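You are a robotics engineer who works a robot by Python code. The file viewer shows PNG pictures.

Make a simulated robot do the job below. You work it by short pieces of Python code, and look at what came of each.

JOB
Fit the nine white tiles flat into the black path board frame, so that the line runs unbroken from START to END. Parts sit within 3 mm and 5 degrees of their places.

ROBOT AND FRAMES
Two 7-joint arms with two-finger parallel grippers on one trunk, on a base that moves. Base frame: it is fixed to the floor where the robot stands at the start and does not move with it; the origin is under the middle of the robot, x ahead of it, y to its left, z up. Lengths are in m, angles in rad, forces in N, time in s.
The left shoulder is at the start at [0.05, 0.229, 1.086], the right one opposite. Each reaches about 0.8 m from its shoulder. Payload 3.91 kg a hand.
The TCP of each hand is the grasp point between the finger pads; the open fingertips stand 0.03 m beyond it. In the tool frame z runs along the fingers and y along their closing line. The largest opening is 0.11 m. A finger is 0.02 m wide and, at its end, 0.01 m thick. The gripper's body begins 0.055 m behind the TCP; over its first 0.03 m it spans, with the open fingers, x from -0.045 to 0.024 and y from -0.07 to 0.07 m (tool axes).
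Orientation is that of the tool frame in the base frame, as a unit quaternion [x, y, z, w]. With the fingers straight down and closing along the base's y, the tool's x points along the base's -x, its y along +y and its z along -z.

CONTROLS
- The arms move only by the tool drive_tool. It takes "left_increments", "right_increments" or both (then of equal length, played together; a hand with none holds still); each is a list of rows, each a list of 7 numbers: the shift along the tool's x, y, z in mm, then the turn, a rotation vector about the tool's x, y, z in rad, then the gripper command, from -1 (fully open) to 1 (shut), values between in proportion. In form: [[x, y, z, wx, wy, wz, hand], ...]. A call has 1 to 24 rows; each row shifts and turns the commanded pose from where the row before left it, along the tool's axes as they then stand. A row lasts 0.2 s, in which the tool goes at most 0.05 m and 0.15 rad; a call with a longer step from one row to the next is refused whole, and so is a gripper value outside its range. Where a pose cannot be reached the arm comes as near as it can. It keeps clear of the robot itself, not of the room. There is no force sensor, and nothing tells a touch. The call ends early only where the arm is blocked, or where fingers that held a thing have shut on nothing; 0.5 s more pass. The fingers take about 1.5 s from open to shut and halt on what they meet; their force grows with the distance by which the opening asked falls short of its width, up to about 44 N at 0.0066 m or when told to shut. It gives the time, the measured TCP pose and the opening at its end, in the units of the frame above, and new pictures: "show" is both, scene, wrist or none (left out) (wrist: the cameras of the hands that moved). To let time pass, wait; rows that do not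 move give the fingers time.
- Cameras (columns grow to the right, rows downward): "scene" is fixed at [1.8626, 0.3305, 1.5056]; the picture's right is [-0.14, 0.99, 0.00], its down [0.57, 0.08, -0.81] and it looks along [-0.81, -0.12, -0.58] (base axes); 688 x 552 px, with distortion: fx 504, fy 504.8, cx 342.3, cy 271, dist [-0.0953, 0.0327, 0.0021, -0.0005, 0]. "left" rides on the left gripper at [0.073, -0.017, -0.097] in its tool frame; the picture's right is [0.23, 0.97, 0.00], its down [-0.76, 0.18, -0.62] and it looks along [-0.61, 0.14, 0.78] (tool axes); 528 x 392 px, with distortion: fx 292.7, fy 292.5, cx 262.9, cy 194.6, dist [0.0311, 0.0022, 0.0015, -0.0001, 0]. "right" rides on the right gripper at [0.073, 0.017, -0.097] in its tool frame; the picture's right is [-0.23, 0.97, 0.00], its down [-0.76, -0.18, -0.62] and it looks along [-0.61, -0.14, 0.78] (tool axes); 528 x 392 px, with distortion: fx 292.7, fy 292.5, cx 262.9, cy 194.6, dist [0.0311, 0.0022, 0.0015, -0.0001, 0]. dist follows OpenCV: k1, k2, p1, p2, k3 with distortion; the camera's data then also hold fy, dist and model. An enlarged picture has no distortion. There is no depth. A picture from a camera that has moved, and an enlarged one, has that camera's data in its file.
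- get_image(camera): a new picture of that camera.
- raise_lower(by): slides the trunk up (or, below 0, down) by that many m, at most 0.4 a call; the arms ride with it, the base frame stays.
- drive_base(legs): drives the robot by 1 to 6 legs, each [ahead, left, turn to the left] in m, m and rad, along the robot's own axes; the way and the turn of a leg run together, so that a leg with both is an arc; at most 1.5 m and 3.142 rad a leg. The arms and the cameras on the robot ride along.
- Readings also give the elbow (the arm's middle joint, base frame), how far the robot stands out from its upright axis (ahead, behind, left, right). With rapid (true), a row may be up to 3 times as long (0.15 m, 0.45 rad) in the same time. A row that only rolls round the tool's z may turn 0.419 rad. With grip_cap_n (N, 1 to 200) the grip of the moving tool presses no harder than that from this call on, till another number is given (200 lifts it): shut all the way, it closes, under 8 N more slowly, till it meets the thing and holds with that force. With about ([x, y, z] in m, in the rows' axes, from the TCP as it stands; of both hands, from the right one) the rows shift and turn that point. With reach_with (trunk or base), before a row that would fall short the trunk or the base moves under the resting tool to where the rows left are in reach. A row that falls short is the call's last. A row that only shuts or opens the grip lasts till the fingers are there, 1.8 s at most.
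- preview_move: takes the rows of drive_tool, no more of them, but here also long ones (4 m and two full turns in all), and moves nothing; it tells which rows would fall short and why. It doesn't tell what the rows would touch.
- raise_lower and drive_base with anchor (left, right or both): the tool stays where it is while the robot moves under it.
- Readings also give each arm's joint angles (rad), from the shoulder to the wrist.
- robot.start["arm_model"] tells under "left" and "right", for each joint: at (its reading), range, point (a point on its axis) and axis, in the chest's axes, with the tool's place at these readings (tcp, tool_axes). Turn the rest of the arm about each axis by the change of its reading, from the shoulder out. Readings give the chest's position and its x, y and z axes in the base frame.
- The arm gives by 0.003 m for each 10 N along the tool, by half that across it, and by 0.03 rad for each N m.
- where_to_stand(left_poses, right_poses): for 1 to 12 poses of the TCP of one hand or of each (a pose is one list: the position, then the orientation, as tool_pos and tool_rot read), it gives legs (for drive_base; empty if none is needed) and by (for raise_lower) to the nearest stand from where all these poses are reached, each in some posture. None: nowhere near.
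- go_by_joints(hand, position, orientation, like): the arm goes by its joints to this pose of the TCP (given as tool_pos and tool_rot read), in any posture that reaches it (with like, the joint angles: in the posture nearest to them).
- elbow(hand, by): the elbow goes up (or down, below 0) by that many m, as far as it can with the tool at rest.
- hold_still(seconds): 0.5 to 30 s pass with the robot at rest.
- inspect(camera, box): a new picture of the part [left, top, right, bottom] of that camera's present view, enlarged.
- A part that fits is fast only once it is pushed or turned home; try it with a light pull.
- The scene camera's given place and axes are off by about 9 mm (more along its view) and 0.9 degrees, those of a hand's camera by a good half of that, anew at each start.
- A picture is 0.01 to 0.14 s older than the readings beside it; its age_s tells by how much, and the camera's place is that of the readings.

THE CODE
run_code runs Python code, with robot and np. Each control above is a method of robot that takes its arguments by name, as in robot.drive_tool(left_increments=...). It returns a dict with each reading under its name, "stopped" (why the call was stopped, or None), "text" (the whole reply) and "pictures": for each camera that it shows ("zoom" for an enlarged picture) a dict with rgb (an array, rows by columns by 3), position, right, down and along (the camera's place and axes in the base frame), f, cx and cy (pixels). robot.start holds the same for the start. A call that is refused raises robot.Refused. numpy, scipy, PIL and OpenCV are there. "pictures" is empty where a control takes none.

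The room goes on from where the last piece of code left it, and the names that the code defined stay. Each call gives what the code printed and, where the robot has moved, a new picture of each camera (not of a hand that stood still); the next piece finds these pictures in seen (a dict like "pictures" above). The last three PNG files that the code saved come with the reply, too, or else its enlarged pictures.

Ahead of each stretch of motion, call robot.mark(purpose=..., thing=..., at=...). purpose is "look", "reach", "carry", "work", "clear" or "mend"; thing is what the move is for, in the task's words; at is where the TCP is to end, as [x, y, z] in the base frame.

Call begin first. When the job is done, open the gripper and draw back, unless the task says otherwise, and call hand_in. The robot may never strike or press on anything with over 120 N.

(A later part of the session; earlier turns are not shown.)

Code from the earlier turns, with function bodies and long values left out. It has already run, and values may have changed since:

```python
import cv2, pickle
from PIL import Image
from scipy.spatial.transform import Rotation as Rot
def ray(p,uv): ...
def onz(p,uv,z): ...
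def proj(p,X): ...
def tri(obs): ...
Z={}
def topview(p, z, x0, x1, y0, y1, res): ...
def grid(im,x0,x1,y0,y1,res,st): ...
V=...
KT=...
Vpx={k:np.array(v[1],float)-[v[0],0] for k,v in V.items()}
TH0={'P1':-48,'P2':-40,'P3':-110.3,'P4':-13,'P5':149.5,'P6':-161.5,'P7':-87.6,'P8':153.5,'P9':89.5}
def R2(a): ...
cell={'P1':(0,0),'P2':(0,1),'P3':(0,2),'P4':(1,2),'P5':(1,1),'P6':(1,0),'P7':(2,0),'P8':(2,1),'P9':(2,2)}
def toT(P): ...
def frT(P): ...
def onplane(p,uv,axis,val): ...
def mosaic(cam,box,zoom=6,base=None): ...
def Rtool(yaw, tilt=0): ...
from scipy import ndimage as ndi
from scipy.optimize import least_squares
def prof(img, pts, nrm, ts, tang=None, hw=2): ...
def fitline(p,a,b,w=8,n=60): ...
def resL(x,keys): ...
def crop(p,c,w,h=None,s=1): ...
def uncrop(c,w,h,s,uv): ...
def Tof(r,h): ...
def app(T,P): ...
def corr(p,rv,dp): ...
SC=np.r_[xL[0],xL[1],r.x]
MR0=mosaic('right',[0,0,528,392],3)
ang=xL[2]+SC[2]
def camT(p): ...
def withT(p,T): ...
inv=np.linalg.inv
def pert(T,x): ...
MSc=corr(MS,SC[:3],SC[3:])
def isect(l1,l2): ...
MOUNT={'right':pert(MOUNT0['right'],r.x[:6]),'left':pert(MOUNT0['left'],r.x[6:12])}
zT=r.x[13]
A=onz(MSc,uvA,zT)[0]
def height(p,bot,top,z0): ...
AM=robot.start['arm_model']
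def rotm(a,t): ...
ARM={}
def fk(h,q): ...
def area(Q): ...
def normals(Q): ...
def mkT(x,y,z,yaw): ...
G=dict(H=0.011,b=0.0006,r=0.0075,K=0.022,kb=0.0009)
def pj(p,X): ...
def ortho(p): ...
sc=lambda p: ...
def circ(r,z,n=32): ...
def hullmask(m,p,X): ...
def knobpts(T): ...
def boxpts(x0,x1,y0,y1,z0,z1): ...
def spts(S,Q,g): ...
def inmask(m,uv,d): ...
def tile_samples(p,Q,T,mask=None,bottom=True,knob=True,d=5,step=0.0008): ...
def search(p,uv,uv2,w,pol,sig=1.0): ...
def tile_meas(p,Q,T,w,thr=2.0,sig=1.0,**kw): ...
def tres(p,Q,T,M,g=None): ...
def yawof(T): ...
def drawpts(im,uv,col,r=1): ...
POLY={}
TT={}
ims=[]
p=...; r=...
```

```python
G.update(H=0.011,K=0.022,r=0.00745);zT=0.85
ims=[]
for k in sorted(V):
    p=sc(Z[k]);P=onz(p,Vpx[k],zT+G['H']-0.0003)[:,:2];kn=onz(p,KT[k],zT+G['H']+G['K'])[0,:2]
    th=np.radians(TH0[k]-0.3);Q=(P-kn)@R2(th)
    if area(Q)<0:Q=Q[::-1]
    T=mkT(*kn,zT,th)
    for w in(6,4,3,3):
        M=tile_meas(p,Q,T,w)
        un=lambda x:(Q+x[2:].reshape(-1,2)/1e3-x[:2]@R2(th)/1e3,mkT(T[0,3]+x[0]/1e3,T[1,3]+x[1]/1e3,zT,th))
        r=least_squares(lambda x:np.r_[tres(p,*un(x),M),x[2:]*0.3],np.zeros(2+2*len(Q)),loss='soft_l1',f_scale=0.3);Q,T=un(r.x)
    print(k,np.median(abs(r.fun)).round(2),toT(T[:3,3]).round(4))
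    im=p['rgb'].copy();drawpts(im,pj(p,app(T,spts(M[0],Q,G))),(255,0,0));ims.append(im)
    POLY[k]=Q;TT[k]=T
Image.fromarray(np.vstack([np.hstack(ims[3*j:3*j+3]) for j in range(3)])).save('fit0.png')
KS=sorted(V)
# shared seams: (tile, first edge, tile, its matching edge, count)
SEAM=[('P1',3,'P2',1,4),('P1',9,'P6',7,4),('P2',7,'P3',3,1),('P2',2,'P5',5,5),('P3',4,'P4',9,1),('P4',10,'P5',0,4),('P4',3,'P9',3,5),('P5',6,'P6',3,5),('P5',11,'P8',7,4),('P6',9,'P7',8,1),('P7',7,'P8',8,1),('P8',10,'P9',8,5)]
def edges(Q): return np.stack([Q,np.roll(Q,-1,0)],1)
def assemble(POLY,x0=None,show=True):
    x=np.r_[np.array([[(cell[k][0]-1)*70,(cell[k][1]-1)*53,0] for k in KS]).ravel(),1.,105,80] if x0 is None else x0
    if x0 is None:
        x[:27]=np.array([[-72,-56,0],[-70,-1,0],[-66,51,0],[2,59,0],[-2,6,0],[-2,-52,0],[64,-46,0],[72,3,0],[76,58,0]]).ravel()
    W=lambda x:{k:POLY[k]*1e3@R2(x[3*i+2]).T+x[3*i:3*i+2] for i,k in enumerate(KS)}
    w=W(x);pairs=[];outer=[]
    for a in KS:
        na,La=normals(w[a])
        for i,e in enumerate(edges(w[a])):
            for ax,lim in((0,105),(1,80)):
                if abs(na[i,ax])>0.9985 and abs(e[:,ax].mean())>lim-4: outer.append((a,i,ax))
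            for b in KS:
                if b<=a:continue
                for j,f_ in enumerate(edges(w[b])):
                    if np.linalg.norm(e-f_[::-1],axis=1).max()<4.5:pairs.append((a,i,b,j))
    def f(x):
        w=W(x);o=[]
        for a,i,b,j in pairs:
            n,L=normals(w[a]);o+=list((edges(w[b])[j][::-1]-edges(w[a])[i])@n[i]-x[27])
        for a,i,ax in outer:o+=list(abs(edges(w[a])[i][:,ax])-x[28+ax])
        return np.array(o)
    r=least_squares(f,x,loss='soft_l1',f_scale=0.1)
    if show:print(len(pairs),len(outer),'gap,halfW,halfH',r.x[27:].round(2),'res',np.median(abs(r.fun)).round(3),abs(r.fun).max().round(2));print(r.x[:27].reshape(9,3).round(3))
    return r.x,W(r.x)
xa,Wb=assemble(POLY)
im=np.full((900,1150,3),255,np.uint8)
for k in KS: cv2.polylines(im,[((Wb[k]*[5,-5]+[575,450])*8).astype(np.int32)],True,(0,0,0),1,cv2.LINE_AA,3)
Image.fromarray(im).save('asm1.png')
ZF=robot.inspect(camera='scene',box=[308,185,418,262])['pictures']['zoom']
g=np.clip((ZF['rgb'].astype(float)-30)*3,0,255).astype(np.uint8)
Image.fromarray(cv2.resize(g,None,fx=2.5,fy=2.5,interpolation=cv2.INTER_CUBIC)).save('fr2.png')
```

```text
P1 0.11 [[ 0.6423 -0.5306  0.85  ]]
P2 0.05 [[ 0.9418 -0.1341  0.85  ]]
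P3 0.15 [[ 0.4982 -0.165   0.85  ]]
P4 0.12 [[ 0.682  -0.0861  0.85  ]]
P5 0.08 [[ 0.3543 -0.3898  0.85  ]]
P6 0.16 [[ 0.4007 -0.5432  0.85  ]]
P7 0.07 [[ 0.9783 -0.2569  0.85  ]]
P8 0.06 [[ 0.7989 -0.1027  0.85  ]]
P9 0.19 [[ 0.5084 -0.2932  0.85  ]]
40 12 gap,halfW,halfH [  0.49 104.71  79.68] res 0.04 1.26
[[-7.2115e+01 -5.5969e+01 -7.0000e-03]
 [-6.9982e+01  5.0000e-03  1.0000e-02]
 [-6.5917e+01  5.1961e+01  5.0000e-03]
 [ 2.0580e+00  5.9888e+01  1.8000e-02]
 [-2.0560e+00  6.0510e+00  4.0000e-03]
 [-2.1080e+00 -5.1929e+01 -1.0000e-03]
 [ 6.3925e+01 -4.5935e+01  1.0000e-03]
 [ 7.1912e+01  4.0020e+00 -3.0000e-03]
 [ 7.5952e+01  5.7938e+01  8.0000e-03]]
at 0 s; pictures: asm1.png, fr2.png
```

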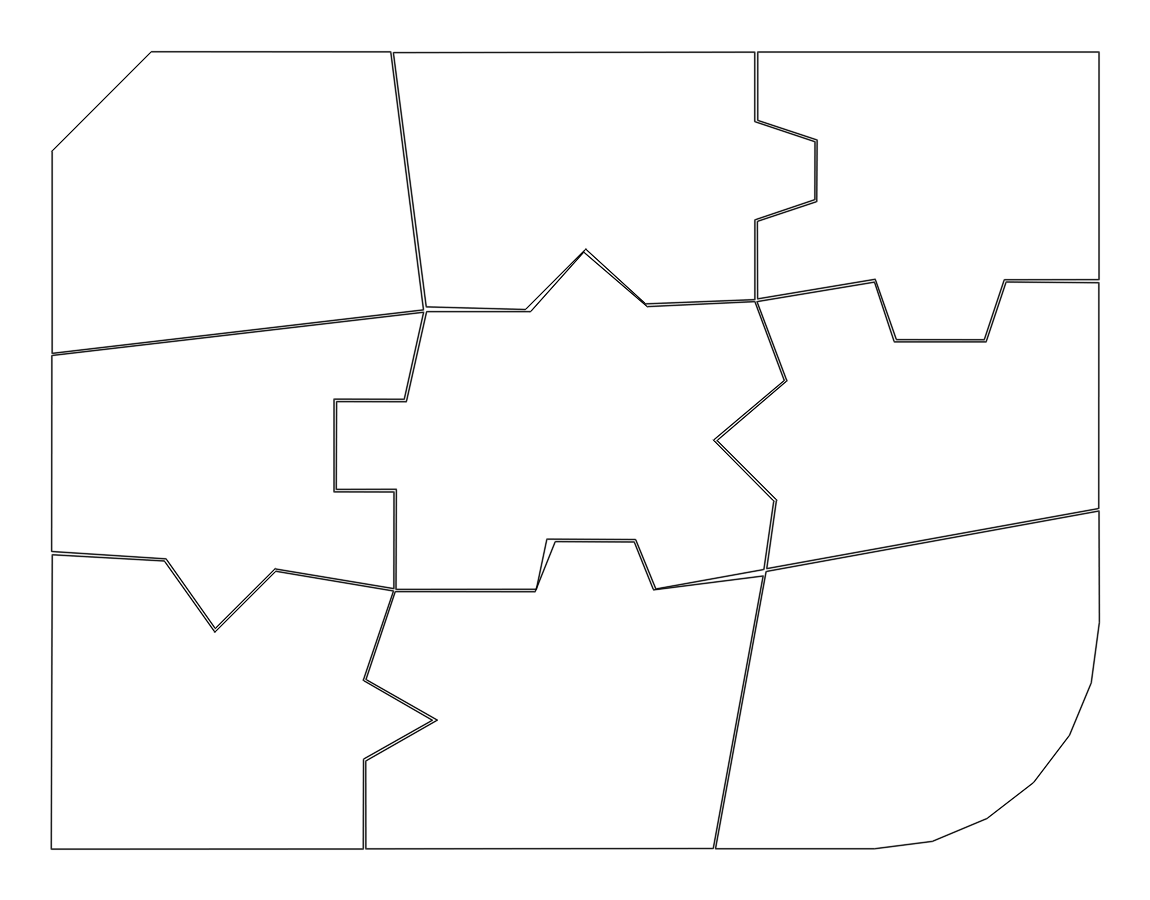

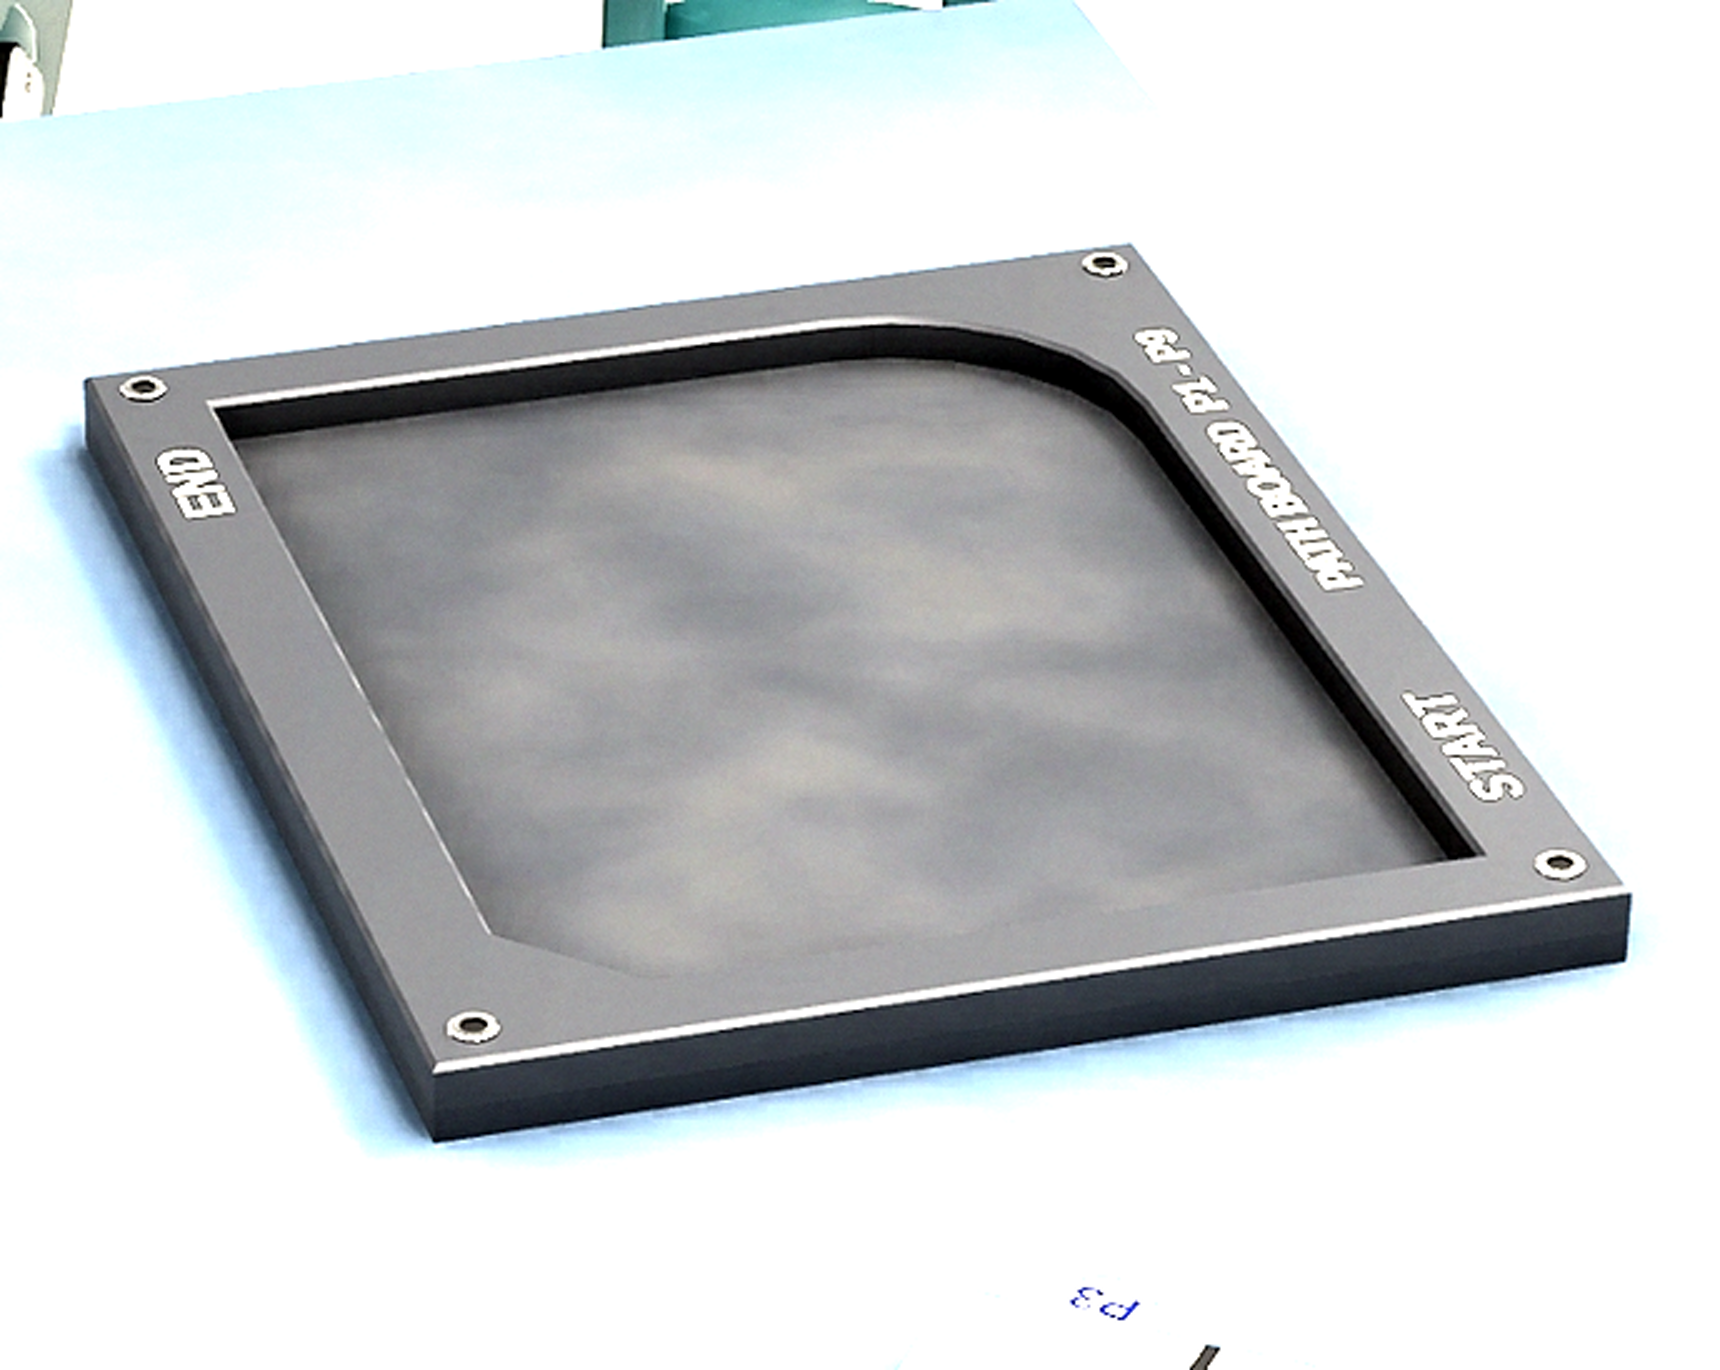

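```python
SLOT={'P1':(-72,-56),'P2':(-70,0),'P3':(-66,52),'P4':(2,60),'P5':(-2,6),'P6':(-2,-52),'P7':(64,-46),'P8':(72,4),'P9':(76,58)}
def offs(Q,d):
    n,_=normals(Q);m=np.roll(n,1,0);return Q+d*(n+m)/(1+(n*m).sum(1))[:,None]
for k in KS: print(k,(offs(Wb[k],0.25)*1.0005).round(1).tolist())
pf=sc(ZF)
def fl(a,b,w=2):
    return fitline(pf,(np.array(a)+.5)/2.5-.5,(np.array(b)+.5)/2.5-.5,w)[:2]
for nm,a,b,zs in[('far outer',(110,376),(1100,247),[.014]),('near bottom',(460,1138),(1600,965),[0]),('near top',(460,1070),(1600,897),[.013,.0132]),('left bottom',(95,460),(425,1120),[0]),('right top',(1150,267),(1620,878),[.013,.0132]),('inner far top',(240,406),(820,329),[.013,.0132]),('inner far floor',(250,438),(820,363),[.005,.006]),('inner right top',(1180,440),(1475,845),[.013,.0132]),('inner right floor',(1170,472),(1440,850),[.005,.006])]:
    l=fl(a,b)
    for z in zs: print(nm,z,(toT(onz(pf,l,zT+z))[:,:2]*1e3).round(2).tolist())
print((toT(onz(pf,(np.array([(142,387),(1105,264),(1560,863),(473,1026)])+.5)/2.5-.5,zT+.015))*1e3).round(1))
print((toT(onz(pf,(np.array([(212,409),(492,932),(660,976)])+.5)/2.5-.5,zT+.0132))*1e3).round(1))
print(fk('left',np.zeros(7))[2].round(2))
```

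```text
P1 [[-42.2, -61.9], [-28.1, -54.0], [-42.2, -45.9], [-36.1, -27.9], [-60.0, -23.9], [-72.1, -36.0], [-82.1, -21.9], [-104.9, -20.6], [-105.1, -80.0], [-42.2, -80.0]]
P2 [[-82.0, -21.9], [-72.1, -36.0], [-60.0, -24.0], [-36.1, -27.9], [-36.1, -8.1], [-48.1, -8.0], [-48.1, 10.0], [-34.0, 10.0], [-30.0, 28.0], [-105.0, 19.2], [-105.1, -20.5]]
P3 [[-36.7, 80.0], [-85.0, 80.0], [-105.0, 60.0], [-105.0, 19.1], [-30.1, 27.9]]
P4 [[-9.9, 27.9], [2.1, 39.9], [13.9, 29.1], [36.2, 29.9], [36.2, 46.0], [48.2, 50.0], [48.2, 62.0], [36.1, 66.0], [36.1, 80.0], [-36.7, 79.9], [-30.1, 28.5]]
P5 [[-9.1, 28.0], [-30.0, 28.0], [-34.0, 10.0], [-48.0, 10.0], [-48.1, -8.0], [-36.1, -8.0], [-36.2, -28.0], [-7.6, -28.0], [-5.5, -18.0], [11.9, -18.1], [15.9, -28.0], [37.9, -24.0], [40.0, -10.0], [28.0, 2.0], [42.1, 13.9], [36.1, 30.0], [14.5, 29.0], [1.6, 40.0]]
P6 [[15.8, -27.6], [11.9, -18.1], [-4.2, -18.0], [-8.2, -28.0], [-36.2, -28.0], [-42.2, -46.0], [-28.1, -54.0], [-42.2, -62.0], [-42.2, -80.0], [27.8, -79.9], [37.9, -24.8]]
P7 [[59.9, -80.0], [71.5, -78.5], [82.5, -73.9], [91.9, -66.6], [99.1, -57.1], [103.5, -46.6], [105.1, -34.4], [105.0, -11.8], [37.9, -24.0], [27.7, -80.0]]
P8 [[86.0, 33.9], [82.0, 22.0], [64.0, 22.0], [60.0, 34.0], [36.0, 30.0], [42.0, 14.0], [28.0, 2.0], [40.0, -10.0], [38.0, -24.0], [105.0, -11.8], [105.0, 33.8]]
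P9 [[36.2, 65.9], [48.1, 61.9], [48.0, 50.0], [36.2, 46.0], [36.2, 30.0], [59.8, 34.0], [64.0, 21.9], [82.0, 21.9], [86.0, 33.9], [105.0, 33.9], [105.0, 80.0], [36.2, 80.0]]
far outer 0.014 [[137.41, -228.91], [137.34, -40.93]]
near bottom 0 [[380.29, -229.33], [380.23, -38.47]]
near top 0.013 [[380.29, -229.28], [380.27, -39.52]]
near top 0.0132 [[380.6, -229.36], [380.58, -39.66]]
left bottom 0 [[143.02, -233.75], [373.74, -233.91]]
right top 0.013 [[146.19, -34.17], [375.63, -34.25]]
right top 0.0132 [[146.57, -34.31], [375.94, -34.4]]
inner far top 0.013 [[153.28, -208.77], [153.23, -100.11]]
inner far top 0.0132 [[153.66, -208.86], [153.61, -100.23]]
inner far floor 0.005 [[151.33, -206.61], [151.31, -99.36]]
inner far floor 0.006 [[153.21, -207.04], [153.19, -99.96]]
inner right top 0.013 [[212.9, -52.14], [358.82, -52.11]]
inner right top 0.0132 [[213.26, -52.28], [359.13, -52.25]]
inner right floor 0.005 [[210.03, -53.09], [346.4, -53.13]]
inner right floor 0.006 [[211.82, -53.76], [347.98, -53.81]]
[[ 145.9 -224.9  865. ]
 [ 146.6  -43.1  865. ]
 [ 371.6  -43.1  865. ]
 [ 371.8 -224.8  865. ]]
[[ 154.2 -214.1  863.2]
 [ 342.3 -213.7  863.2]
 [ 362.6 -191.7  863.2]]
[[ 0. -1.  0.]
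 [ 1.  0. -0.]
 [ 0. -0.  1.]
 [ 0. -1. -0.]
 [ 0. -0.  1.]
 [-0. -1. -0.]
 [ 0. -0.  1.]]
at 0 s; pictures: none, as the robot has not moved
```

```python
arc=[(60+45*np.sin(a),-35-45*np.cos(a)) for a in np.radians(np.arange(0,91,15))]
NOM={'P1':[(-42,-62),(-28,-54),(-42,-46),(-36,-28),(-60,-24),(-72,-36),(-82,-22),(-105,-20.55),(-105,-80),(-42,-80)],
'P2':[(-82,-22),(-72,-36),(-60,-24),(-36,-28),(-36,-8),(-48,-8),(-48,10),(-34,10),(-30,28),(-105,19.2),(-105,-20.55)],
'P3':[(-36.7,80),(-85,80),(-105,60),(-105,19.2),(-30,28)],
'P4':[(-10,28),(2,40),(14,29),(36,30),(36,46),(48,50),(48,62),(36,66),(36,80),(-36.7,80),(-30,28)],
'P5':[(-10,28),(-30,28),(-34,10),(-48,10),(-48,-8),(-36,-8),(-36,-28),(-8,-28),(-4,-18),(12,-18),(16,-28),(38,-24),(40,-10),(28,2),(42,14),(36,30),(14,29),(2,40)],
'P6':[(16,-28),(12,-18),(-4,-18),(-8,-28),(-36,-28),(-42,-46),(-28,-54),(-42,-62),(-42,-80),(27.8,-80),(38,-24)],
'P7':arc+[(105,-11.8),(38,-24),(27.8,-80)],
'P8':[(86,34),(82,22),(64,22),(60,34),(36,30),(42,14),(28,2),(40,-10),(38,-24),(105,-11.8),(105,34)],
'P9':[(36,66),(48,62),(48,50),(36,46),(36,30),(60,34),(64,22),(82,22),(86,34),(105,34),(105,80),(36,80)]}
POLY={k:offs(np.array(NOM[k],float)-SLOT[k],-0.28)/1e3 for k in KS}
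def dT(x):
    T=np.eye(4);T[:3,:3]=Rot.from_rotvec(x[3:6]).as_matrix();T[:3,3]=x[:3];return T
for i,k in enumerate(KS):
    p=sc(Z[k]);T=TT[k]@mkT(0,0,0,-xa[3*i+2]);Q=POLY[k]
    for w in(5,3):
        M=tile_meas(p,Q,T,w);r=least_squares(lambda x:tres(p,Q,T@mkT(x[0]/1e3,x[1]/1e3,0,x[2]/50),M),np.zeros(3),loss='soft_l1',f_scale=0.3);T=T@mkT(r.x[0]/1e3,r.x[1]/1e3,0,r.x[2]/50)
    TT[k]=T;print(k,np.median(abs(r.fun)).round(2),toT(T[:3,3]).round(4),np.degrees(yawof(T)-ang).round(1))
TW=mkT(A[0],A[1],0,ang)            # table frame
TB=TW@mkT(0.2588,-0.134,zT+0.006,np.pi)   # board frame (floor of the recess)
def slotT(k): return TB@mkT(SLOT[k][0]/1e3,SLOT[k][1]/1e3,0,0)
E0=np.array([0.02,0,-0.31]);F0=np.array([-0.02,0,-0.30]);R0=np.diag([-1.,1,-1])
def ik(h,Tc,psis):
    # Tc tool in chest frame; psi: 0 elbow down, +90 deg outward. returns list of (q,elbow)
    sg=-1 if h=='right' else 1;S=np.array([0.05,sg*0.229,0]);W=Tc[:3,3]-0.19*Tc[:3,2];d=np.linalg.norm(W-S);a=np.linalg.norm(E0);b=np.linalg.norm(F0)
    c=(d*d-a*a-b*b)/(2*a*b)
    if abs(c)>1:return None
    q4=np.arccos(c)+np.arctan2(.02,.31)+np.arctan2(.02,.3);R4=rotm([0,-1,0],q4);w0=E0+R4@F0;n0=w0/d;e0=E0-n0*(E0@n0);e0/=np.linalg.norm(e0)
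    n=(W-S)/d;dn=np.array([0,0,-1.])+n*n[2];dn/=np.linalg.norm(dn);ot=np.cross(n,dn)*sg
    e=np.cos(psis)[:,None]*dn+np.sin(psis)[:,None]*ot
    Rs=np.stack([np.tile(n,(len(e),1)),e,np.cross(n,e)],2)@np.array([n0,e0,np.cross(n0,e0)])
    eu=Rot.from_matrix(Rs).as_euler('YXZ');q1,q2,q3=-eu[:,0],sg*eu[:,1],sg*eu[:,2]
    ew=Rot.from_matrix((Rs@R4).transpose(0,2,1)@Tc[:3,:3]@R0).as_euler('ZYZ');q5,q6,q7=sg*ew[:,0],-ew[:,1],sg*ew[:,2]
    wr=lambda x:(x+np.pi)%(2*np.pi)-np.pi
    if h=='right':q5,q6,q7=wr(q5+np.pi),-q6,wr(q7+np.pi)
    return np.c_[q1,q2,q3,np.full(len(e),q4),q5,q6,q7],S+Rs@E0
import warnings;warnings.filterwarnings('ignore')
PS=np.radians(np.arange(-30,181,10))
q,E=ik('right',fk('right',ARM['right']['q0'])[0],PS);print(q[8:13].round(2),abs(fk('right',q[3])[0]-fk('right',ARM['right']['q0'])[0]).max())
def graspT(az,tau=0):
    # tool pose in the tile frame: tool x (camera side) heads az, fingers lean toward az by tau
    R=Rtool(az+np.pi,-tau).as_matrix();T=np.eye(4);T[:3,:3]=R;T[:3,3]=np.array([0,0,0.011+0.0125])-R[:,2]*0.022;return T
def feas(h,stand,T):
    Tc=inv(TW@mkT(stand[0],stand[1],stand[3],np.radians(stand[2])))@T;s=ik(h,Tc,PS)
    if s is None:return -1,None,None
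    q,E=s;m=np.minimum(q-ARM[h]['lo'],ARM[h]['hi']-q)[:,:6].min(1);m=np.minimum(m,(E[:,2]+stand[3]-0.97)*5);m=np.minimum(m,q[:,3]-0.4)
    m=np.minimum(m,(np.linalg.norm(E[:,:2],axis=1)-0.22)*5)
    j=m.argmax();return m[j],q[j],np.degrees(PS[m>0.03])
def rep(h,stand,T,nm):
    m,q,ps=feas(h,stand,T);print('  ',nm,round(m,2),None if q is None else q.round(2),None if ps is None or not len(ps) else (ps.min().round(),ps.max().round()))
g1=graspT(ang+np.radians(12)-yawof(TT['P1']),np.radians(60))
for stand in[(0.42,0.21,-25,1.09),(0.55,0.21,-30,1.09),(0.64,0.205,-35,1.09),(0.71,0.24,-60,1.2),(0.75,0.22,-75,1.2),(0.6,0.4,-60,1.2),(0.72,0.35,-80,1.2)]:
    print(stand);rep('right',stand,TT['P1']@g1,'P1 pick');rep('right',stand,slotT('P1')@g1,'P1 place')
    if stand[0] in(0.71,0.75,0.64):
        for k in KS[1:]:
            g=graspT(0) if k!='P6' else graspT(ang+np.radians(-100)-yawof(TT[k]),np.radians(25))
            rep('right',stand,TT[k]@g,k+' pick');rep('right',stand,slotT(k)@g,k+' place')
```

```text
P1 0.23 [[ 0.6424 -0.5306  0.85  ]] -71.5
P2 0.06 [[ 0.9418 -0.1341  0.85  ]] -64.5
P3 0.23 [[ 0.4982 -0.165   0.85  ]] -134.4
P4 0.19 [[ 0.682  -0.0861  0.85  ]] -37.9
P5 0.17 [[ 0.3544 -0.3897  0.85  ]] 125.3
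P6 0.29 [[ 0.4007 -0.5433  0.85  ]] -185.3
P7 0.12 [[ 0.9782 -0.2569  0.85  ]] -111.6
P8 0.1 [[ 0.7989 -0.1027  0.85  ]] 129.8
P9 0.25 [[ 0.5084 -0.2932  0.85  ]] 65.1
[[ 1.47  0.48 -0.7   1.65 -1.63  2.39 -2.04]
 [ 1.57  0.57 -0.88  1.65 -1.51  2.26 -2.04]
 [ 1.7   0.64 -1.07  1.65 -1.4   2.13 -2.06]
 [ 1.84  0.69 -1.28  1.65 -1.3   2.01 -2.09]
 [ 2.01  0.71 -1.51  1.65 -1.2   1.88 -2.14]] 0.00014502543811500233
(0.42, 0.21, -25, 1.09)
   P1 pick 0.48 [ 1.39  1.37 -1.79  0.88 -0.2   1.07 -1.68] (np.float64(60.0), np.float64(120.0))
   P1 place -0.22 [ 1.07 -0.5  -2.48  2.74 -1.26  1.73 -1.47] None
(0.55, 0.21, -30, 1.09)
   P1 pick 0.5 [ 1.19  1.48 -1.58  0.9  -0.23  1.23 -1.76] (np.float64(60.0), np.float64(120.0))
   P1 place -0.62 [ 0.29 -0.77  3.1   2.6  -1.37  1.52 -1.03] None
(0.64, 0.205, -35, 1.09)
   P1 pick 0.42 [ 1.05  1.48 -1.44  0.82 -0.25  1.37 -1.82] (np.float64(60.0), np.float64(120.0))
   P1 place -0.65 [-1.8  -0.97  0.85  2.42 -0.63  0.52 -1.56] None
   P2 pick 0.61 [ 1.87  0.52 -1.96  1.8  -1.36  1.29  1.71] (np.float64(70.0), np.float64(140.0))
   P2 place -0.09 [-1.09  0.    1.8   2.42 -1.75  2.07  1.71] None
   P3 pick -0.22 [-0.98  0.49  1.38  2.74 -1.68  2.08  1.84] None
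   P3 place -0.07 [-1.1   0.19  1.73  2.3  -1.78  2.05  1.79] None
   P4 pick -0.26 [ 0.57  0.95 -0.55  2.77 -1.67  2.09  1.56] None
   P4 place -0.03 [-1.13  0.2   1.78  2.07 -1.84  2.02  1.56] None
   P5 pick 0.04 [-0.97  0.83  1.46  1.73 -1.93  1.96  2.86] (np.float64(60.0), np.float64(60.0))
   P5 place -0.05 [-1.12  0.03  1.83  2.19 -1.81  2.04  1.48] None
   P6 pick 0.19 [-0.96  1.07  1.24  1.55 -2.11  1.42  0.63] (np.float64(60.0), np.float64(180.0))
   P6 place -0.13 [-1.   -0.48  2.04  2.31 -1.66  1.63 -0.4 ] None
   P7 pick 0.58 [ 1.82  0.55 -1.98  1.39 -1.31  1.34  2.11] (np.float64(60.0), np.float64(140.0))
   P7 place -0.01 [-1.14 -0.08  1.92  2.   -1.86  2.01  1.17] None
   P8 pick 0.14 [ 1.31  0.87 -1.31  2.37 -1.65  1.73 -1.4 ] (np.float64(70.0), np.float64(130.0))
   P8 place -0.01 [-1.16  0.08  1.87  1.91 -1.88  2.    1.25] None
   P9 pick 0.09 [-1.06  0.87  1.31  2.3  -1.72  1.89 -1.7 ] (np.float64(70.0), np.float64(180.0))
   P9 place -0.01 [-1.16  0.24  1.82  1.81 -1.9   1.98  1.31] None
(0.71, 0.24, -60, 1.2)
   P1 pick -1 None None
   P1 place -0.01 [-1.08 -0.41  1.01  2.31 -1.67  0.5  -0.89] None
   P2 pick 0.59 [ 1.39  0.19 -1.7   1.5  -1.74  1.4   1.42] (np.float64(40.0), np.float64(150.0))
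   P2 place 0.16 [-0.84  0.53  1.06  2.18 -2.13  1.85  1.75] (np.float64(50.0), np.float64(180.0))
   P3 pick 0.17 [-0.64  0.97  0.45  2.34 -2.1   1.71  1.71] (np.float64(60.0), np.float64(90.0))
   P3 place 0.26 [2.71 0.81 2.14 2.02 0.   0.23 0.9 ] (np.float64(50.0), np.float64(180.0))
   P4 pick 0.08 [ 0.44  0.87 -0.87  2.43 -2.21  1.85  0.83] (np.float64(60.0), np.float64(120.0))
   P4 place 0.22 [-0.93  0.78  1.09  1.81 -2.    1.67  1.63] (np.float64(50.0), np.float64(180.0))
   P5 pick 0.72 [ 0.73  1.46 -1.    1.25 -1.56  1.29  2.81] (np.float64(-30.0), np.float64(110.0))
   P5 place 0.19 [-0.85  0.56  1.17  1.97 -2.12  1.82  1.54] (np.float64(50.0), np.float64(70.0))
   P6 pick 0.5 [ 0.7   0.98 -0.41  0.9  -2.3   1.16  0.38] (np.float64(-30.0), np.float64(130.0))
   P6 place 0.21 [-0.93  0.04  1.34  2.22 -2.08  1.39 -0.27] (np.float64(50.0), np.float64(70.0))
   P7 pick 0.45 [ 1.39  0.05 -1.65  0.88 -1.66  1.39  1.75] (np.float64(20.0), np.float64(140.0))
   P7 place 0.2 [-0.92  0.46  1.34  1.86 -2.11  1.81  1.27] (np.float64(50.0), np.float64(70.0))
   P8 pick 0.42 [ 1.17  0.61 -1.55  2.09 -1.95  1.55 -1.84] (np.float64(50.0), np.float64(140.0))
   P8 place 0.22 [-0.87  0.61  1.28  1.72 -2.11  1.78  1.31] (np.float64(50.0), np.float64(70.0))
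   P9 pick 0.64 [ 1.02  1.48 -1.36  1.87 -1.72  1.26 -1.78] (np.float64(50.0), np.float64(100.0))
   P9 place 0.25 [-0.79  0.77  1.19  1.57 -2.11  1.76  1.34] (np.float64(40.0), np.float64(180.0))
(0.75, 0.22, -75, 1.2)
   P1 pick -1 None None
   P1 place 0.15 [-1.   -0.12  0.91  2.3  -1.86  0.56 -0.71] (np.float64(60.0), np.float64(70.0))
   P2 pick 0.38 [ 1.28 -0.02 -1.6   1.45 -1.86  1.51  1.3 ] (np.float64(30.0), np.float64(150.0))
   P2 place 0.31 [-0.77  0.91  0.78  2.08 -2.02  1.7   1.84] (np.float64(50.0), np.float64(180.0))
   P3 pick 0.28 [-0.11  1.09 -0.09  2.23 -2.07  1.7   1.66] (np.float64(50.0), np.float64(100.0))
   P3 place 0.4 [-0.75  1.15  0.66  1.91 -1.9   1.55  1.9 ] (np.float64(50.0), np.float64(180.0))
   P4 pick 0.15 [ 0.64  0.75 -1.09  2.36 -2.19  1.85  0.71] (np.float64(60.0), np.float64(130.0))
   P4 place 0.37 [-0.78  1.15  0.75  1.7  -1.88  1.54  1.67] (np.float64(50.0), np.float64(180.0))
   P5 pick 0.65 [ 1.34  1.12 -1.62  1.05 -1.53  1.3   2.71] (np.float64(-30.0), np.float64(130.0))
   P5 place 0.33 [-0.79  0.91  0.89  1.88 -2.    1.68  1.62] (np.float64(50.0), np.float64(180.0))
   P6 pick 0.17 [ 1.01  0.56 -0.26  0.57 -2.68  1.16  0.11] (np.float64(-30.0), np.float64(140.0))
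   P6 place 0.21 [-0.88  0.36  1.13  2.17 -2.1   1.38 -0.19] (np.float64(50.0), np.float64(70.0))
   P7 pick 0.17 [ 1.32 -0.23 -1.54  0.74 -1.81  1.45  1.62] (np.float64(30.0), np.float64(130.0))
   P7 place 0.23 [-0.92  0.8   1.08  1.78 -1.99  1.67  1.36] (np.float64(50.0), np.float64(180.0))
   P8 pick 0.48 [ 1.38  0.4  -1.77  2.04 -1.86  1.41 -1.9 ] (np.float64(50.0), np.float64(150.0))
   P8 place 0.35 [-0.8   0.95  0.97  1.63 -1.99  1.65  1.38] (np.float64(40.0), np.float64(180.0))
   P9 pick 0.74 [ 1.43  1.18 -1.76  1.75 -1.68  1.27 -1.86] (np.float64(50.0), np.float64(120.0))
   P9 place 0.38 [-0.59  1.08  0.77  1.45 -1.98  1.63  1.39] (np.float64(40.0), np.float64(180.0))
(0.6, 0.4, -60, 1.2)
   P1 pick -1 None None
   P1 place 0.14 [2.68 1.42 2.34 2.37 2.66 1.4  2.48] (np.float64(70.0), np.float64(150.0))
(0.72, 0.35, -80, 1.2)
   P1 pick -1 None None
   P1 place 0.04 [-1.11  1.05  0.4   2.23  2.77  0.64  1.58] (np.float64(100.0), np.float64(100.0))
at 0 s; pictures: none, as the robot has not moved
```

```python
PS=np.radians(np.arange(50,151,10))
g6=graspT(ang+np.radians(-100)-yawof(TT['P6']),0)
J1=[(k+s,T@graspT(0)) for k in('P9','P5','P6') for s,T in((' pick',TT[k]),(' place',slotT(k)))]+[('P1 pick',TT['P1']@g1)]
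J2=[(k+s,T@graspT(0)) for k in('P3','P4','P8','P2','P7') for s,T in((' pick',TT[k]),(' place',slotT(k)))]+[('P1 place',slotT('P1')@g1)]
import itertools
def best(J,us,vs,hs,zs,h='left'):
    out=[]
    for s in itertools.product(us,vs,hs,zs):
        m=9
        for n,T in J[::-1]:
            m=min(m,feas(h,s,T)[0])
            if m<0:break
        if m>0:out.append((round(m,3),np.round(s,3).tolist()))
    out.sort(reverse=True);return out
o1=best(J1,np.arange(0.38,0.6,0.03),[0.21,0.23],range(-170,-115,10),[1.086,1.13,1.18]);print(o1[:12])
o2=best(J2,np.arange(0.4,0.62,0.03),np.arange(0.25,0.4,0.03),range(-140,-95,10),[1.086,1.13,1.18]);print(o2[:12])
for o,J in((o1,J1),(o2,J2)):
    print(o[0])
    for n,T in J:rep('left',o[0][1],T,n)
```

```text
[(np.float64(0.235), [0.53, 0.21, -160.0, 1.18]), (np.float64(0.19), [0.59, 0.21, -170.0, 1.18]), (np.float64(0.183), [0.5, 0.21, -160.0, 1.18]), (np.float64(0.183), [0.47, 0.21, -150.0, 1.18]), (np.float64(0.181), [0.53, 0.23, -160.0, 1.13]), (np.float64(0.18), [0.47, 0.21, -150.0, 1.13]), (np.float64(0.177), [0.56, 0.21, -160.0, 1.18]), (np.float64(0.171), [0.44, 0.21, -150.0, 1.18]), (np.float64(0.171), [0.41, 0.21, -140.0, 1.13]), (np.float64(0.165), [0.44, 0.21, -140.0, 1.13]), (np.float64(0.163), [0.53, 0.21, -160.0, 1.13]), (np.float64(0.16), [0.5, 0.21, -150.0, 1.13])]
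[(np.float64(0.247), [0.43, 0.34, -110.0, 1.13]), (np.float64(0.234), [0.46, 0.37, -120.0, 1.18]), (np.float64(0.225), [0.49, 0.4, -130.0, 1.18]), (np.float64(0.211), [0.49, 0.34, -120.0, 1.18]), (np.float64(0.206), [0.46, 0.37, -120.0, 1.13]), (np.float64(0.206), [0.46, 0.34, -120.0, 1.18]), (np.float64(0.205), [0.43, 0.31, -110.0, 1.18]), (np.float64(0.204), [0.52, 0.37, -130.0, 1.18]), (np.float64(0.204), [0.4, 0.31, -110.0, 1.13]), (np.float64(0.201), [0.49, 0.37, -120.0, 1.13]), (np.float64(0.195), [0.49, 0.37, -130.0, 1.18]), (np.float64(0.195), [0.43, 0.34, -110.0, 1.18])]
(np.float64(0.235), [0.53, 0.21, -160.0, 1.18])
   P9 pick 0.24 [-0.91  0.79  0.9   2.28  1.13 -1.74  0.83] (np.float64(60.0), np.float64(80.0))
   P9 place 0.7 [ 1.56  0.91 -1.83  1.74  1.51 -1.3  -2.65] (np.float64(50.0), np.float64(130.0))
   P5 pick 0.71 [ 1.12  1.52 -1.4   1.7   1.51 -1.3   2.03] (np.float64(50.0), np.float64(100.0))
   P5 place 0.4 [ 1.    1.03 -1.22  2.11  1.25 -1.59 -2.46] (np.float64(60.0), np.float64(120.0))
   P6 pick 0.61 [ 1.16  1.4  -1.4   1.01  1.64 -1.34  2.3 ] (np.float64(50.0), np.float64(120.0))
   P6 place 0.34 [ 1.1   0.9  -1.36  2.18  1.24 -1.6  -2.25] (np.float64(60.0), np.float64(130.0))
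   P1 pick 0.26 [ 1.28  1.24 -2.21  0.66  1.55 -1.72 -0.74] (np.float64(90.0), np.float64(150.0))
(np.float64(0.247), [0.43, 0.34, -110.0, 1.13])
   P3 pick 0.64 [ 1.68  0.9  -1.85  1.83  1.58 -1.37 -2.64] (np.float64(60.0), np.float64(130.0))
   P3 place 0.62 [ 1.73  0.31 -1.95  1.33  1.8  -1.29  2.88] (np.float64(50.0), np.float64(140.0))
   P4 pick 0.3 [-0.22  1.34  0.18  2.21  1.37 -1.67 -1.3 ] (np.float64(70.0), np.float64(90.0))
   P4 place 0.5 [ 1.59  0.1  -1.76  1.01  1.69 -1.42  2.82] (np.float64(50.0), np.float64(150.0))
   P8 pick 0.28 [-0.87  1.24  0.89  2.    1.37 -1.65  1.2 ] (np.float64(60.0), np.float64(80.0))
   P8 place 0.3 [ 1.51 -0.1  -1.61  0.9   1.54 -1.51  2.93] (np.float64(50.0), np.float64(150.0))
   P2 pick 0.27 [-0.65  1.19  0.88  1.51  1.25 -1.74 -2.7 ] (np.float64(50.0), np.float64(80.0))
   P2 place 0.62 [ 1.64  0.39 -1.78  1.56  1.63 -1.39  3.08] (np.float64(60.0), np.float64(140.0))
   P7 pick 0.27 [ 0.83  1.15 -0.22  0.67  0.88 -1.71  2.39] (np.float64(50.0), np.float64(120.0))
   P7 place 0.37 [ 1.51 -0.03 -1.61  1.17  1.53 -1.51  3.13] (np.float64(50.0), np.float64(150.0))
   P1 place 0.25 [ 1.85 -0.08 -2.32  2.13  0.78 -1.66 -0.49] (np.float64(100.0), np.float64(150.0))
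at 0 s; pictures: none, as the robot has not moved
```

```python
L1=(0.43,0.21,-140,1.0857)
def standT(s): return TW@mkT(s[0],s[1],s[3],np.radians(s[2]))
def gfor(k,az,tau=0): return graspT(ang+np.radians(az)-yawof(TT[k]),np.radians(tau))
for k,az in(('P5',-25),('P6',15)):
    rep('left',L1,TT[k]@gfor(k,az),k);rep('left',L1,slotT(k)@gfor(k,az),k)
rep('left',L1,TT['P1']@g1,'P1')
def up(T,d): T=T.copy();T[2,3]+=d;return T
Tc=inv(standT(L1))@up(TT['P5']@gfor('P5',-25),0.13)
q,E=ik('left',Tc,np.radians([100.]));print(q,E,Tc)
Tg=mkT(0,0,1.0857,0)@Tc
robot.mark(purpose='reach',thing='white tile P5',at=(TT['P5']@gfor('P5',-25))[:3,3].tolist())
try:
    r=robot.go_by_joints(hand='left',position=Tg[:3,3].tolist(),orientation=Rot.from_matrix(Tg[:3,:3]).as_quat().tolist(),like=q[0].tolist());print(r['text']);last=r
except robot.Refused as e: print('refused',e)
```

```text
P5 0.5 [ 1.97  1.23 -2.06  1.7   1.68 -1.44 -0.71] (np.float64(60.0), np.float64(110.0))
   P5 0.31 [ 1.58  0.85 -1.56  2.2   1.59 -1.58  1.17] (np.float64(70.0), np.float64(130.0))
   P6 0.52 [ 1.73  1.07 -1.87  0.93  1.73 -1.49 -0.59] (np.float64(50.0), np.float64(120.0))
   P6 0.23 [ 1.38  0.69 -1.35  2.28  1.52 -1.74  1.23] (np.float64(70.0), np.float64(150.0))
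   P1 0.15 [ 1.66  1.   -2.36  0.71  1.37 -1.85 -0.88] (np.float64(110.0), np.float64(130.0))
[[ 2.40747116  1.12467865 -2.26531874  1.60638658  1.90083417 -1.64525668
  -0.76145265]] [[0.15839759 0.50202956 0.10101891]] [[-0.42261826  0.90630779  0.          0.44343979]
 [ 0.90630779  0.42261826  0.          0.41080131]
 [ 0.          0.         -1.         -0.0602    ]
 [ 0.          0.          0.          1.        ]]
time_s: 9.0
left_tool_pos: [0.4439, 0.4107, 1.0245]
left_tool_rot: [0.537, 0.843, 0.0, 0.0]
left_grip_width: 0.1102
left_joint angles: [2.321, 1.148, -2.147, 1.602, 1.862, -1.688, -0.749]
left_elbow: [0.1648, 0.5048, 1.1738]
right_tool_pos: [0.4417, -0.1883, 1.1016]
right_tool_rot: [0.001, 1.0, 0.001, 0.0]
right_grip_width: 0.1101
right_joint angles: [1.841, 0.693, -1.279, 1.646, -1.304, 2.009, -2.094]
right_elbow: [0.2878, -0.4114, 1.1581]
trunk travel left (down, up): [-0.306, 0.197]
robot x, y, heading: [0.0028, 0.0015, 0.001]
stands out: [0.512, 0.295, 0.57, 0.482]
chest position: [0.0002, -0.0006, 1.0858]
chest axes: [[1.0, 0.0, 0.0], [0.0, 1.0, 0.0], [0.0, 0.0, 1.0]]
at 9 s; pictures: scene, left
```

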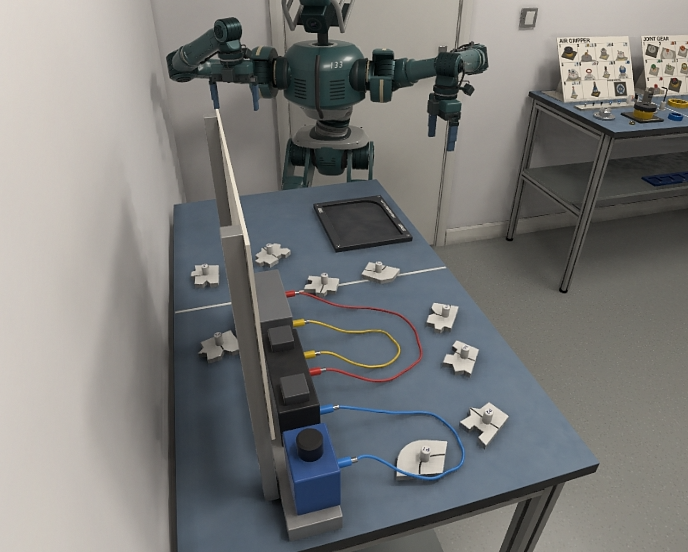

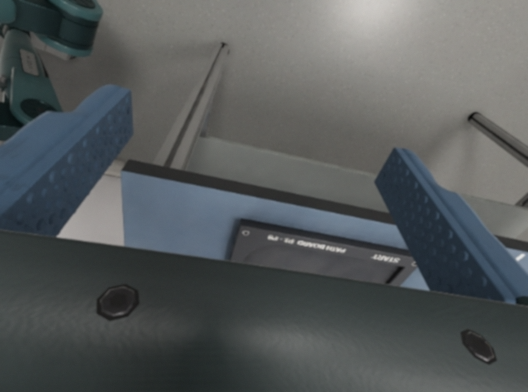

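```python
def twist(a,b):
    th=np.radians(b[2]-a[2]);d=R2(-np.radians(a[2]))@(np.array(b[:2])-a[:2])
    if abs(th)>1e-6:d=R2(-th/2)@d*(th/2)/np.sin(th/2)
    return [float(d[0]),float(d[1]),float(th)]
def along(a,l,s):
    th=l[2]*s;d=np.array(l[:2])*s
    if abs(th)>1e-6:d=R2(th/2)@d*np.sin(th/2)/(th/2)
    return np.r_[a[:2]+R2(np.radians(a[2]))@d,a[2]+np.degrees(th)]
def standof(r):
    c=toT(r['chest position'])[0];ax=r['chest axes'][0];return np.array([c[0],c[1],np.degrees(np.arctan2(ax[1],ax[0])-ang),c[2]])
s0=standof(last);mid=np.array([-0.1,0.49,-75])
for a,b in((s0,mid),(mid,np.array(L1))):
    l=twist(a,b)
    for s in np.linspace(0,1,6):
        c=along(a,l,s);R=R2(np.radians(c[2]));print(c.round(2),'L',(c[:2]+R@[0.444,0.411]).round(2),'R',(c[:2]+R@[0.44,-0.19]).round(2),'Relb',(c[:2]+R@[0.29,-0.41]).round(2),'leg',(R.T@(np.array([0.04,-0.045])-c[:2])).round(2))
r=robot.drive_base(legs=[twist(s0,mid)]);last=r;print(r['text']);print(standof(r))
```

```text
[ -0.45  -0.05 -23.56] L [0.12 0.15] R [-0.12 -0.4 ] Relb [-0.35 -0.54] leg [0.45 0.2 ]
[ -0.42   0.08 -33.85] L [0.17 0.17] R [-0.16 -0.32] Relb [-0.41 -0.42] leg [0.45 0.15]
[ -0.37   0.2  -44.14] L [0.23 0.19] R [-0.19 -0.24] Relb [-0.45 -0.29] leg [0.47 0.11]
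[ -0.3    0.31 -54.43] L [0.29 0.19] R [-0.2  -0.15] Relb [-0.46 -0.16] leg [0.49 0.07]
[ -0.21   0.41 -64.71] L [0.35 0.19] R [-0.19 -0.07] Relb [-0.45 -0.03] leg [0.52 0.03]
[ -0.1    0.49 -75.  ] L [0.41 0.17] R [-0.17  0.02] Relb [-0.42  0.1 ] leg [ 0.55 -0.  ]
[ -0.1    0.49 -75.  ] L [0.41 0.17] R [-0.17  0.02] Relb [-0.42  0.1 ] leg [ 0.55 -0.  ]
[ 3.0e-02  4.9e-01 -8.8e+01] L [0.45 0.06] R [-0.15  0.04] Relb [-0.37  0.18] leg [ 0.53 -0.  ]
[   0.15    0.45 -101.  ] L [ 0.47 -0.06] R [-0.12  0.06] Relb [-0.31  0.25] leg [ 0.51 -0.01]
[   0.26    0.39 -114.  ] L [ 0.45 -0.18] R [-0.09  0.07] Relb [-0.23  0.3 ] leg [ 0.49 -0.02]
[   0.36    0.31 -127.  ] L [ 0.42 -0.29] R [-0.06  0.07] Relb [-0.15  0.33] leg [ 0.47 -0.04]
[   0.43    0.21 -140.  ] L [ 0.35 -0.39] R [-0.03  0.07] Relb [-0.06  0.34] leg [ 0.46 -0.06]
time_s: 15.0
left_tool_pos: [0.6989, 0.5451, 1.0259]
left_tool_rot: [0.845, 0.535, 0.0, 0.0]
left_grip_width: 0.1102
left_joint angles: [2.321, 1.15, -2.147, 1.604, 1.861, -1.688, -0.749]
left_elbow: [0.5962, 0.8231, 1.1721]
right_tool_pos: [0.2369, 0.1636, 1.102]
right_tool_rot: [0.428, 0.904, -0.001, 0.0]
right_grip_width: 0.1101
right_joint angles: [1.841, 0.693, -1.279, 1.646, -1.304, 2.009, -2.094]
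right_elbow: [-0.0333, 0.1413, 1.162]
trunk travel left (down, up): [-0.306, 0.197]
robot x, y, heading: [0.0999, 0.6243, -0.883]
stands out: [0.512, 0.295, 0.57, 0.482]
chest position: [0.0999, 0.625, 1.0856]
chest axes: [[0.6373, -0.7706, 0.0001], [0.7706, 0.6373, 0.0003], [-0.0003, -0.0001, 1.0]]
cut short: leg 1
[ -0.11014984   0.48303166 -73.97222721   1.0856    ]
at 15 s; pictures: scene, right, left
```

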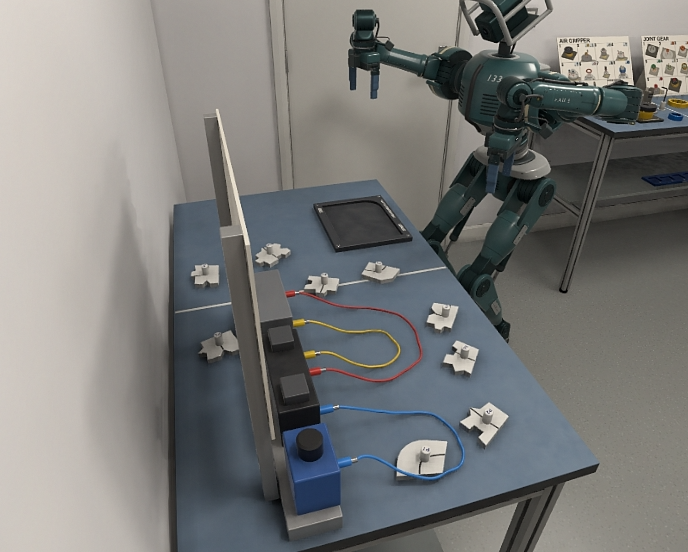

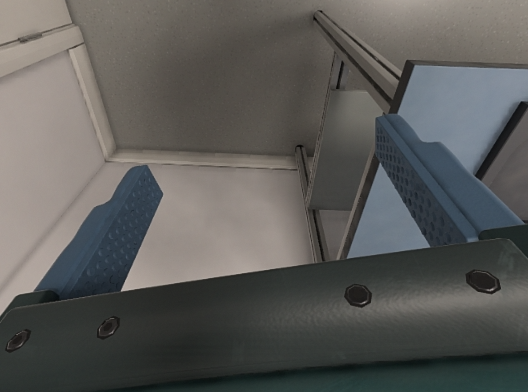

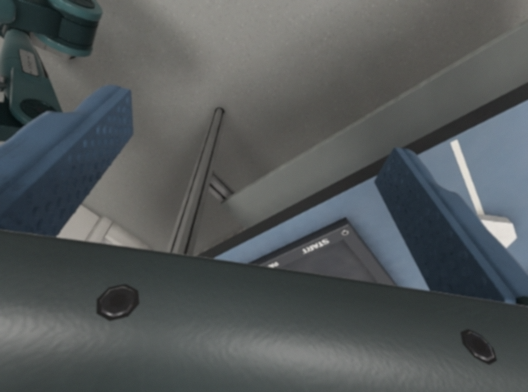

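```python
print(r['stopped'])
zr=robot.inspect(camera='scene',box=[400,120,600,350])['pictures']['zoom'];p=sc(zr)
im=cv2.resize(zr['rgb'],None,fx=2,fy=2,interpolation=cv2.INTER_CUBIC)
Tb=standT(list(standof(last)[:3])+[0])
def poly3(im,p,X,col,s=1,closed=True): cv2.polylines(im,[((pj(p,X)+.5)*s-.5).round().astype(np.int32)],closed,col,1,cv2.LINE_AA)
poly3(im,p,app(Tb,circ(0.15,0.80)),(255,0,0),2)
poly3(im,p,app(Tb,[[0,0,0.3],[0,0,1.0]]),(255,255,0),2)
for x in(0,0.1,0.2,0.3,0.4):poly3(im,p,app(Tb,[[x,0.16,0.3],[x,0.16,0.8]]),(0,255,0),2)
for z in(0.3,0.4,0.5,0.6,0.7,0.8):poly3(im,p,app(Tb,[[0,0.16,z],[0.4,0.16,z]]),(0,255,0),2)
Image.fromarray(im).save('legs.png')
def onx(p,uv,x):
    v=ray(p,uv);o=p['position'];return o+v*((x-o[0])/v[:,0])[:,None]
print(onx(MSc,np.array([(408,372),(592,365),(400,400),(602,400)])*2,0).round(3))
print(onx(MSc,np.array([(382,485)])*2,0.15).round(3))
```

```text
None
[[ 0.    -0.136  0.816]
 [ 0.     0.168  0.842]
 [ 0.    -0.152  0.767]
 [ 0.     0.186  0.784]]
[[ 0.15  -0.153  0.682]]
at 15 s; pictures: legs.png
```

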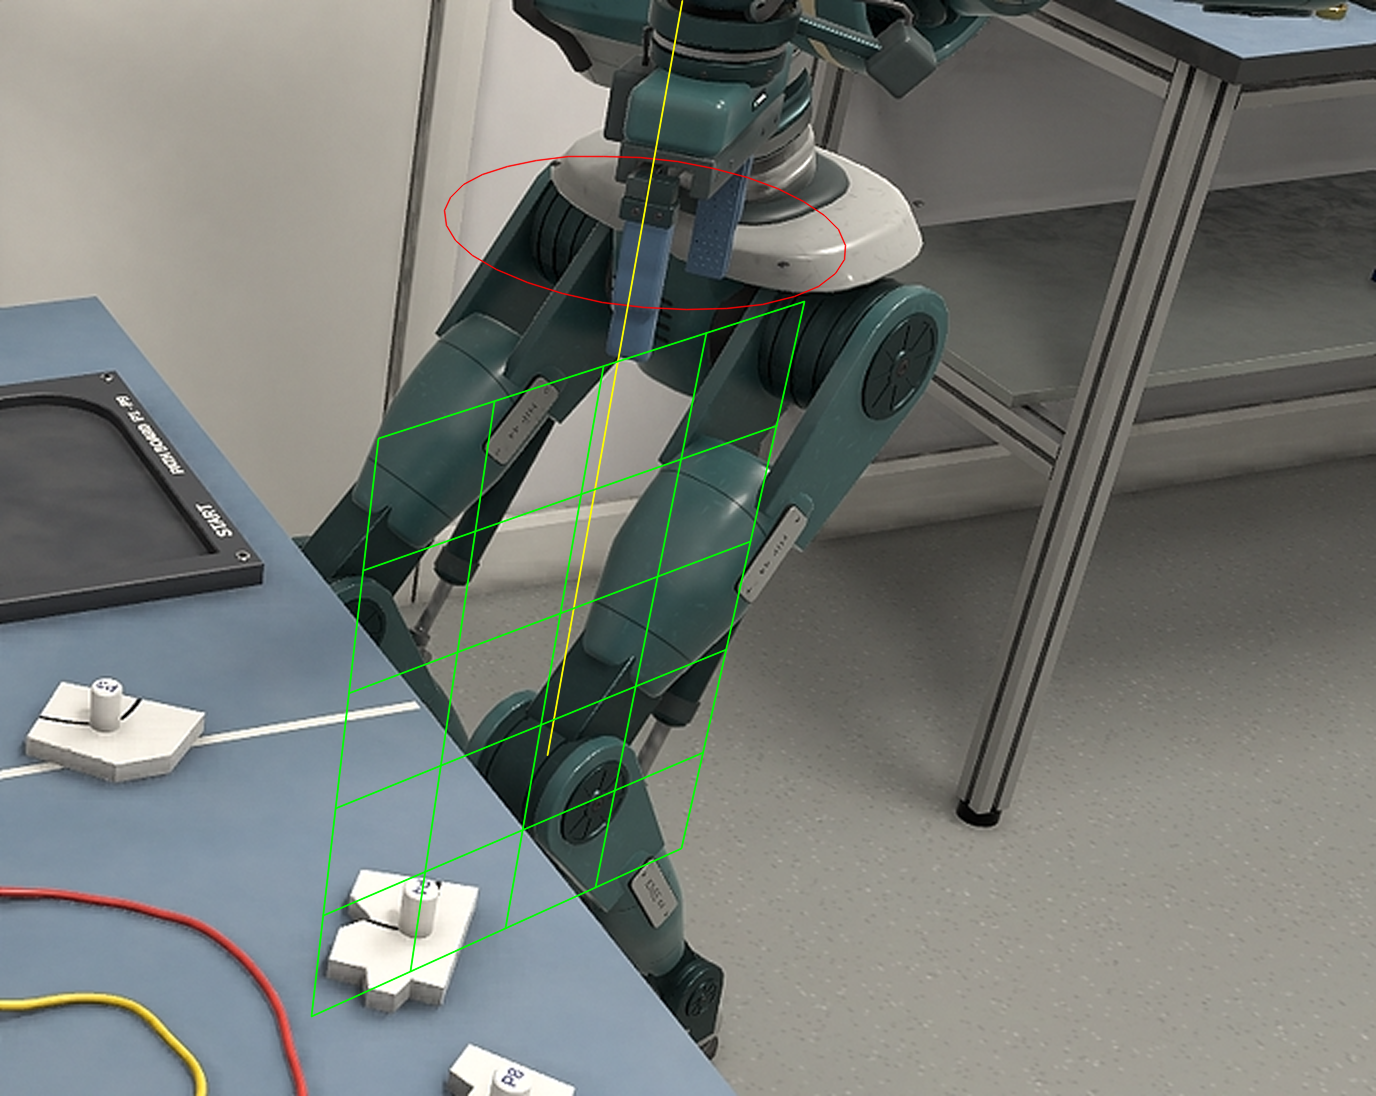

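```python
s0=standof(last)
r=robot.drive_base(legs=[twist(s0,np.array([0.415,0.192,-140]))]);last=r;print(r['text']);print(standof(r))
print('shoulder',toT(app(standT(standof(r)),[0.05,0.229,0])),'tcp',toT(r['left_tool_pos']))
```

```text
time_s: 20.8
left_tool_pos: [0.8683, -0.0084, 1.0259]
left_tool_rot: [1.0, -0.007, 0.0, 0.0]
left_grip_width: 0.1102
left_joint angles: [2.321, 1.148, -2.147, 1.604, 1.861, -1.688, -0.749]
left_elbow: [1.0757, 0.2065, 1.1753]
right_tool_pos: [0.3289, 0.2543, 1.1007]
right_tool_rot: [0.847, 0.531, 0.0, 0.0]
right_grip_width: 0.1101
right_joint angles: [1.841, 0.693, -1.279, 1.646, -1.304, 2.009, -2.094]
right_elbow: [0.1941, 0.4871, 1.1596]
trunk travel left (down, up): [-0.306, 0.197]
robot x, y, heading: [0.694, 0.5731, -2.019]
stands out: [0.512, 0.295, 0.57, 0.482]
chest position: [0.6914, 0.5696, 1.0869]
chest axes: [[-0.4351, -0.9004, -0.0004], [0.9004, -0.4351, 0.0], [-0.0002, -0.0004, 1.0]]
cut short: leg 1
[   0.40988205    0.19578917 -139.35479665    1.0869    ]
shoulder [[ 0.52110859 -0.01053498  1.0869    ]] tcp [[ 0.34096653 -0.40473416  1.0259    ]]
at 21 s; pictures: scene, right, left
```

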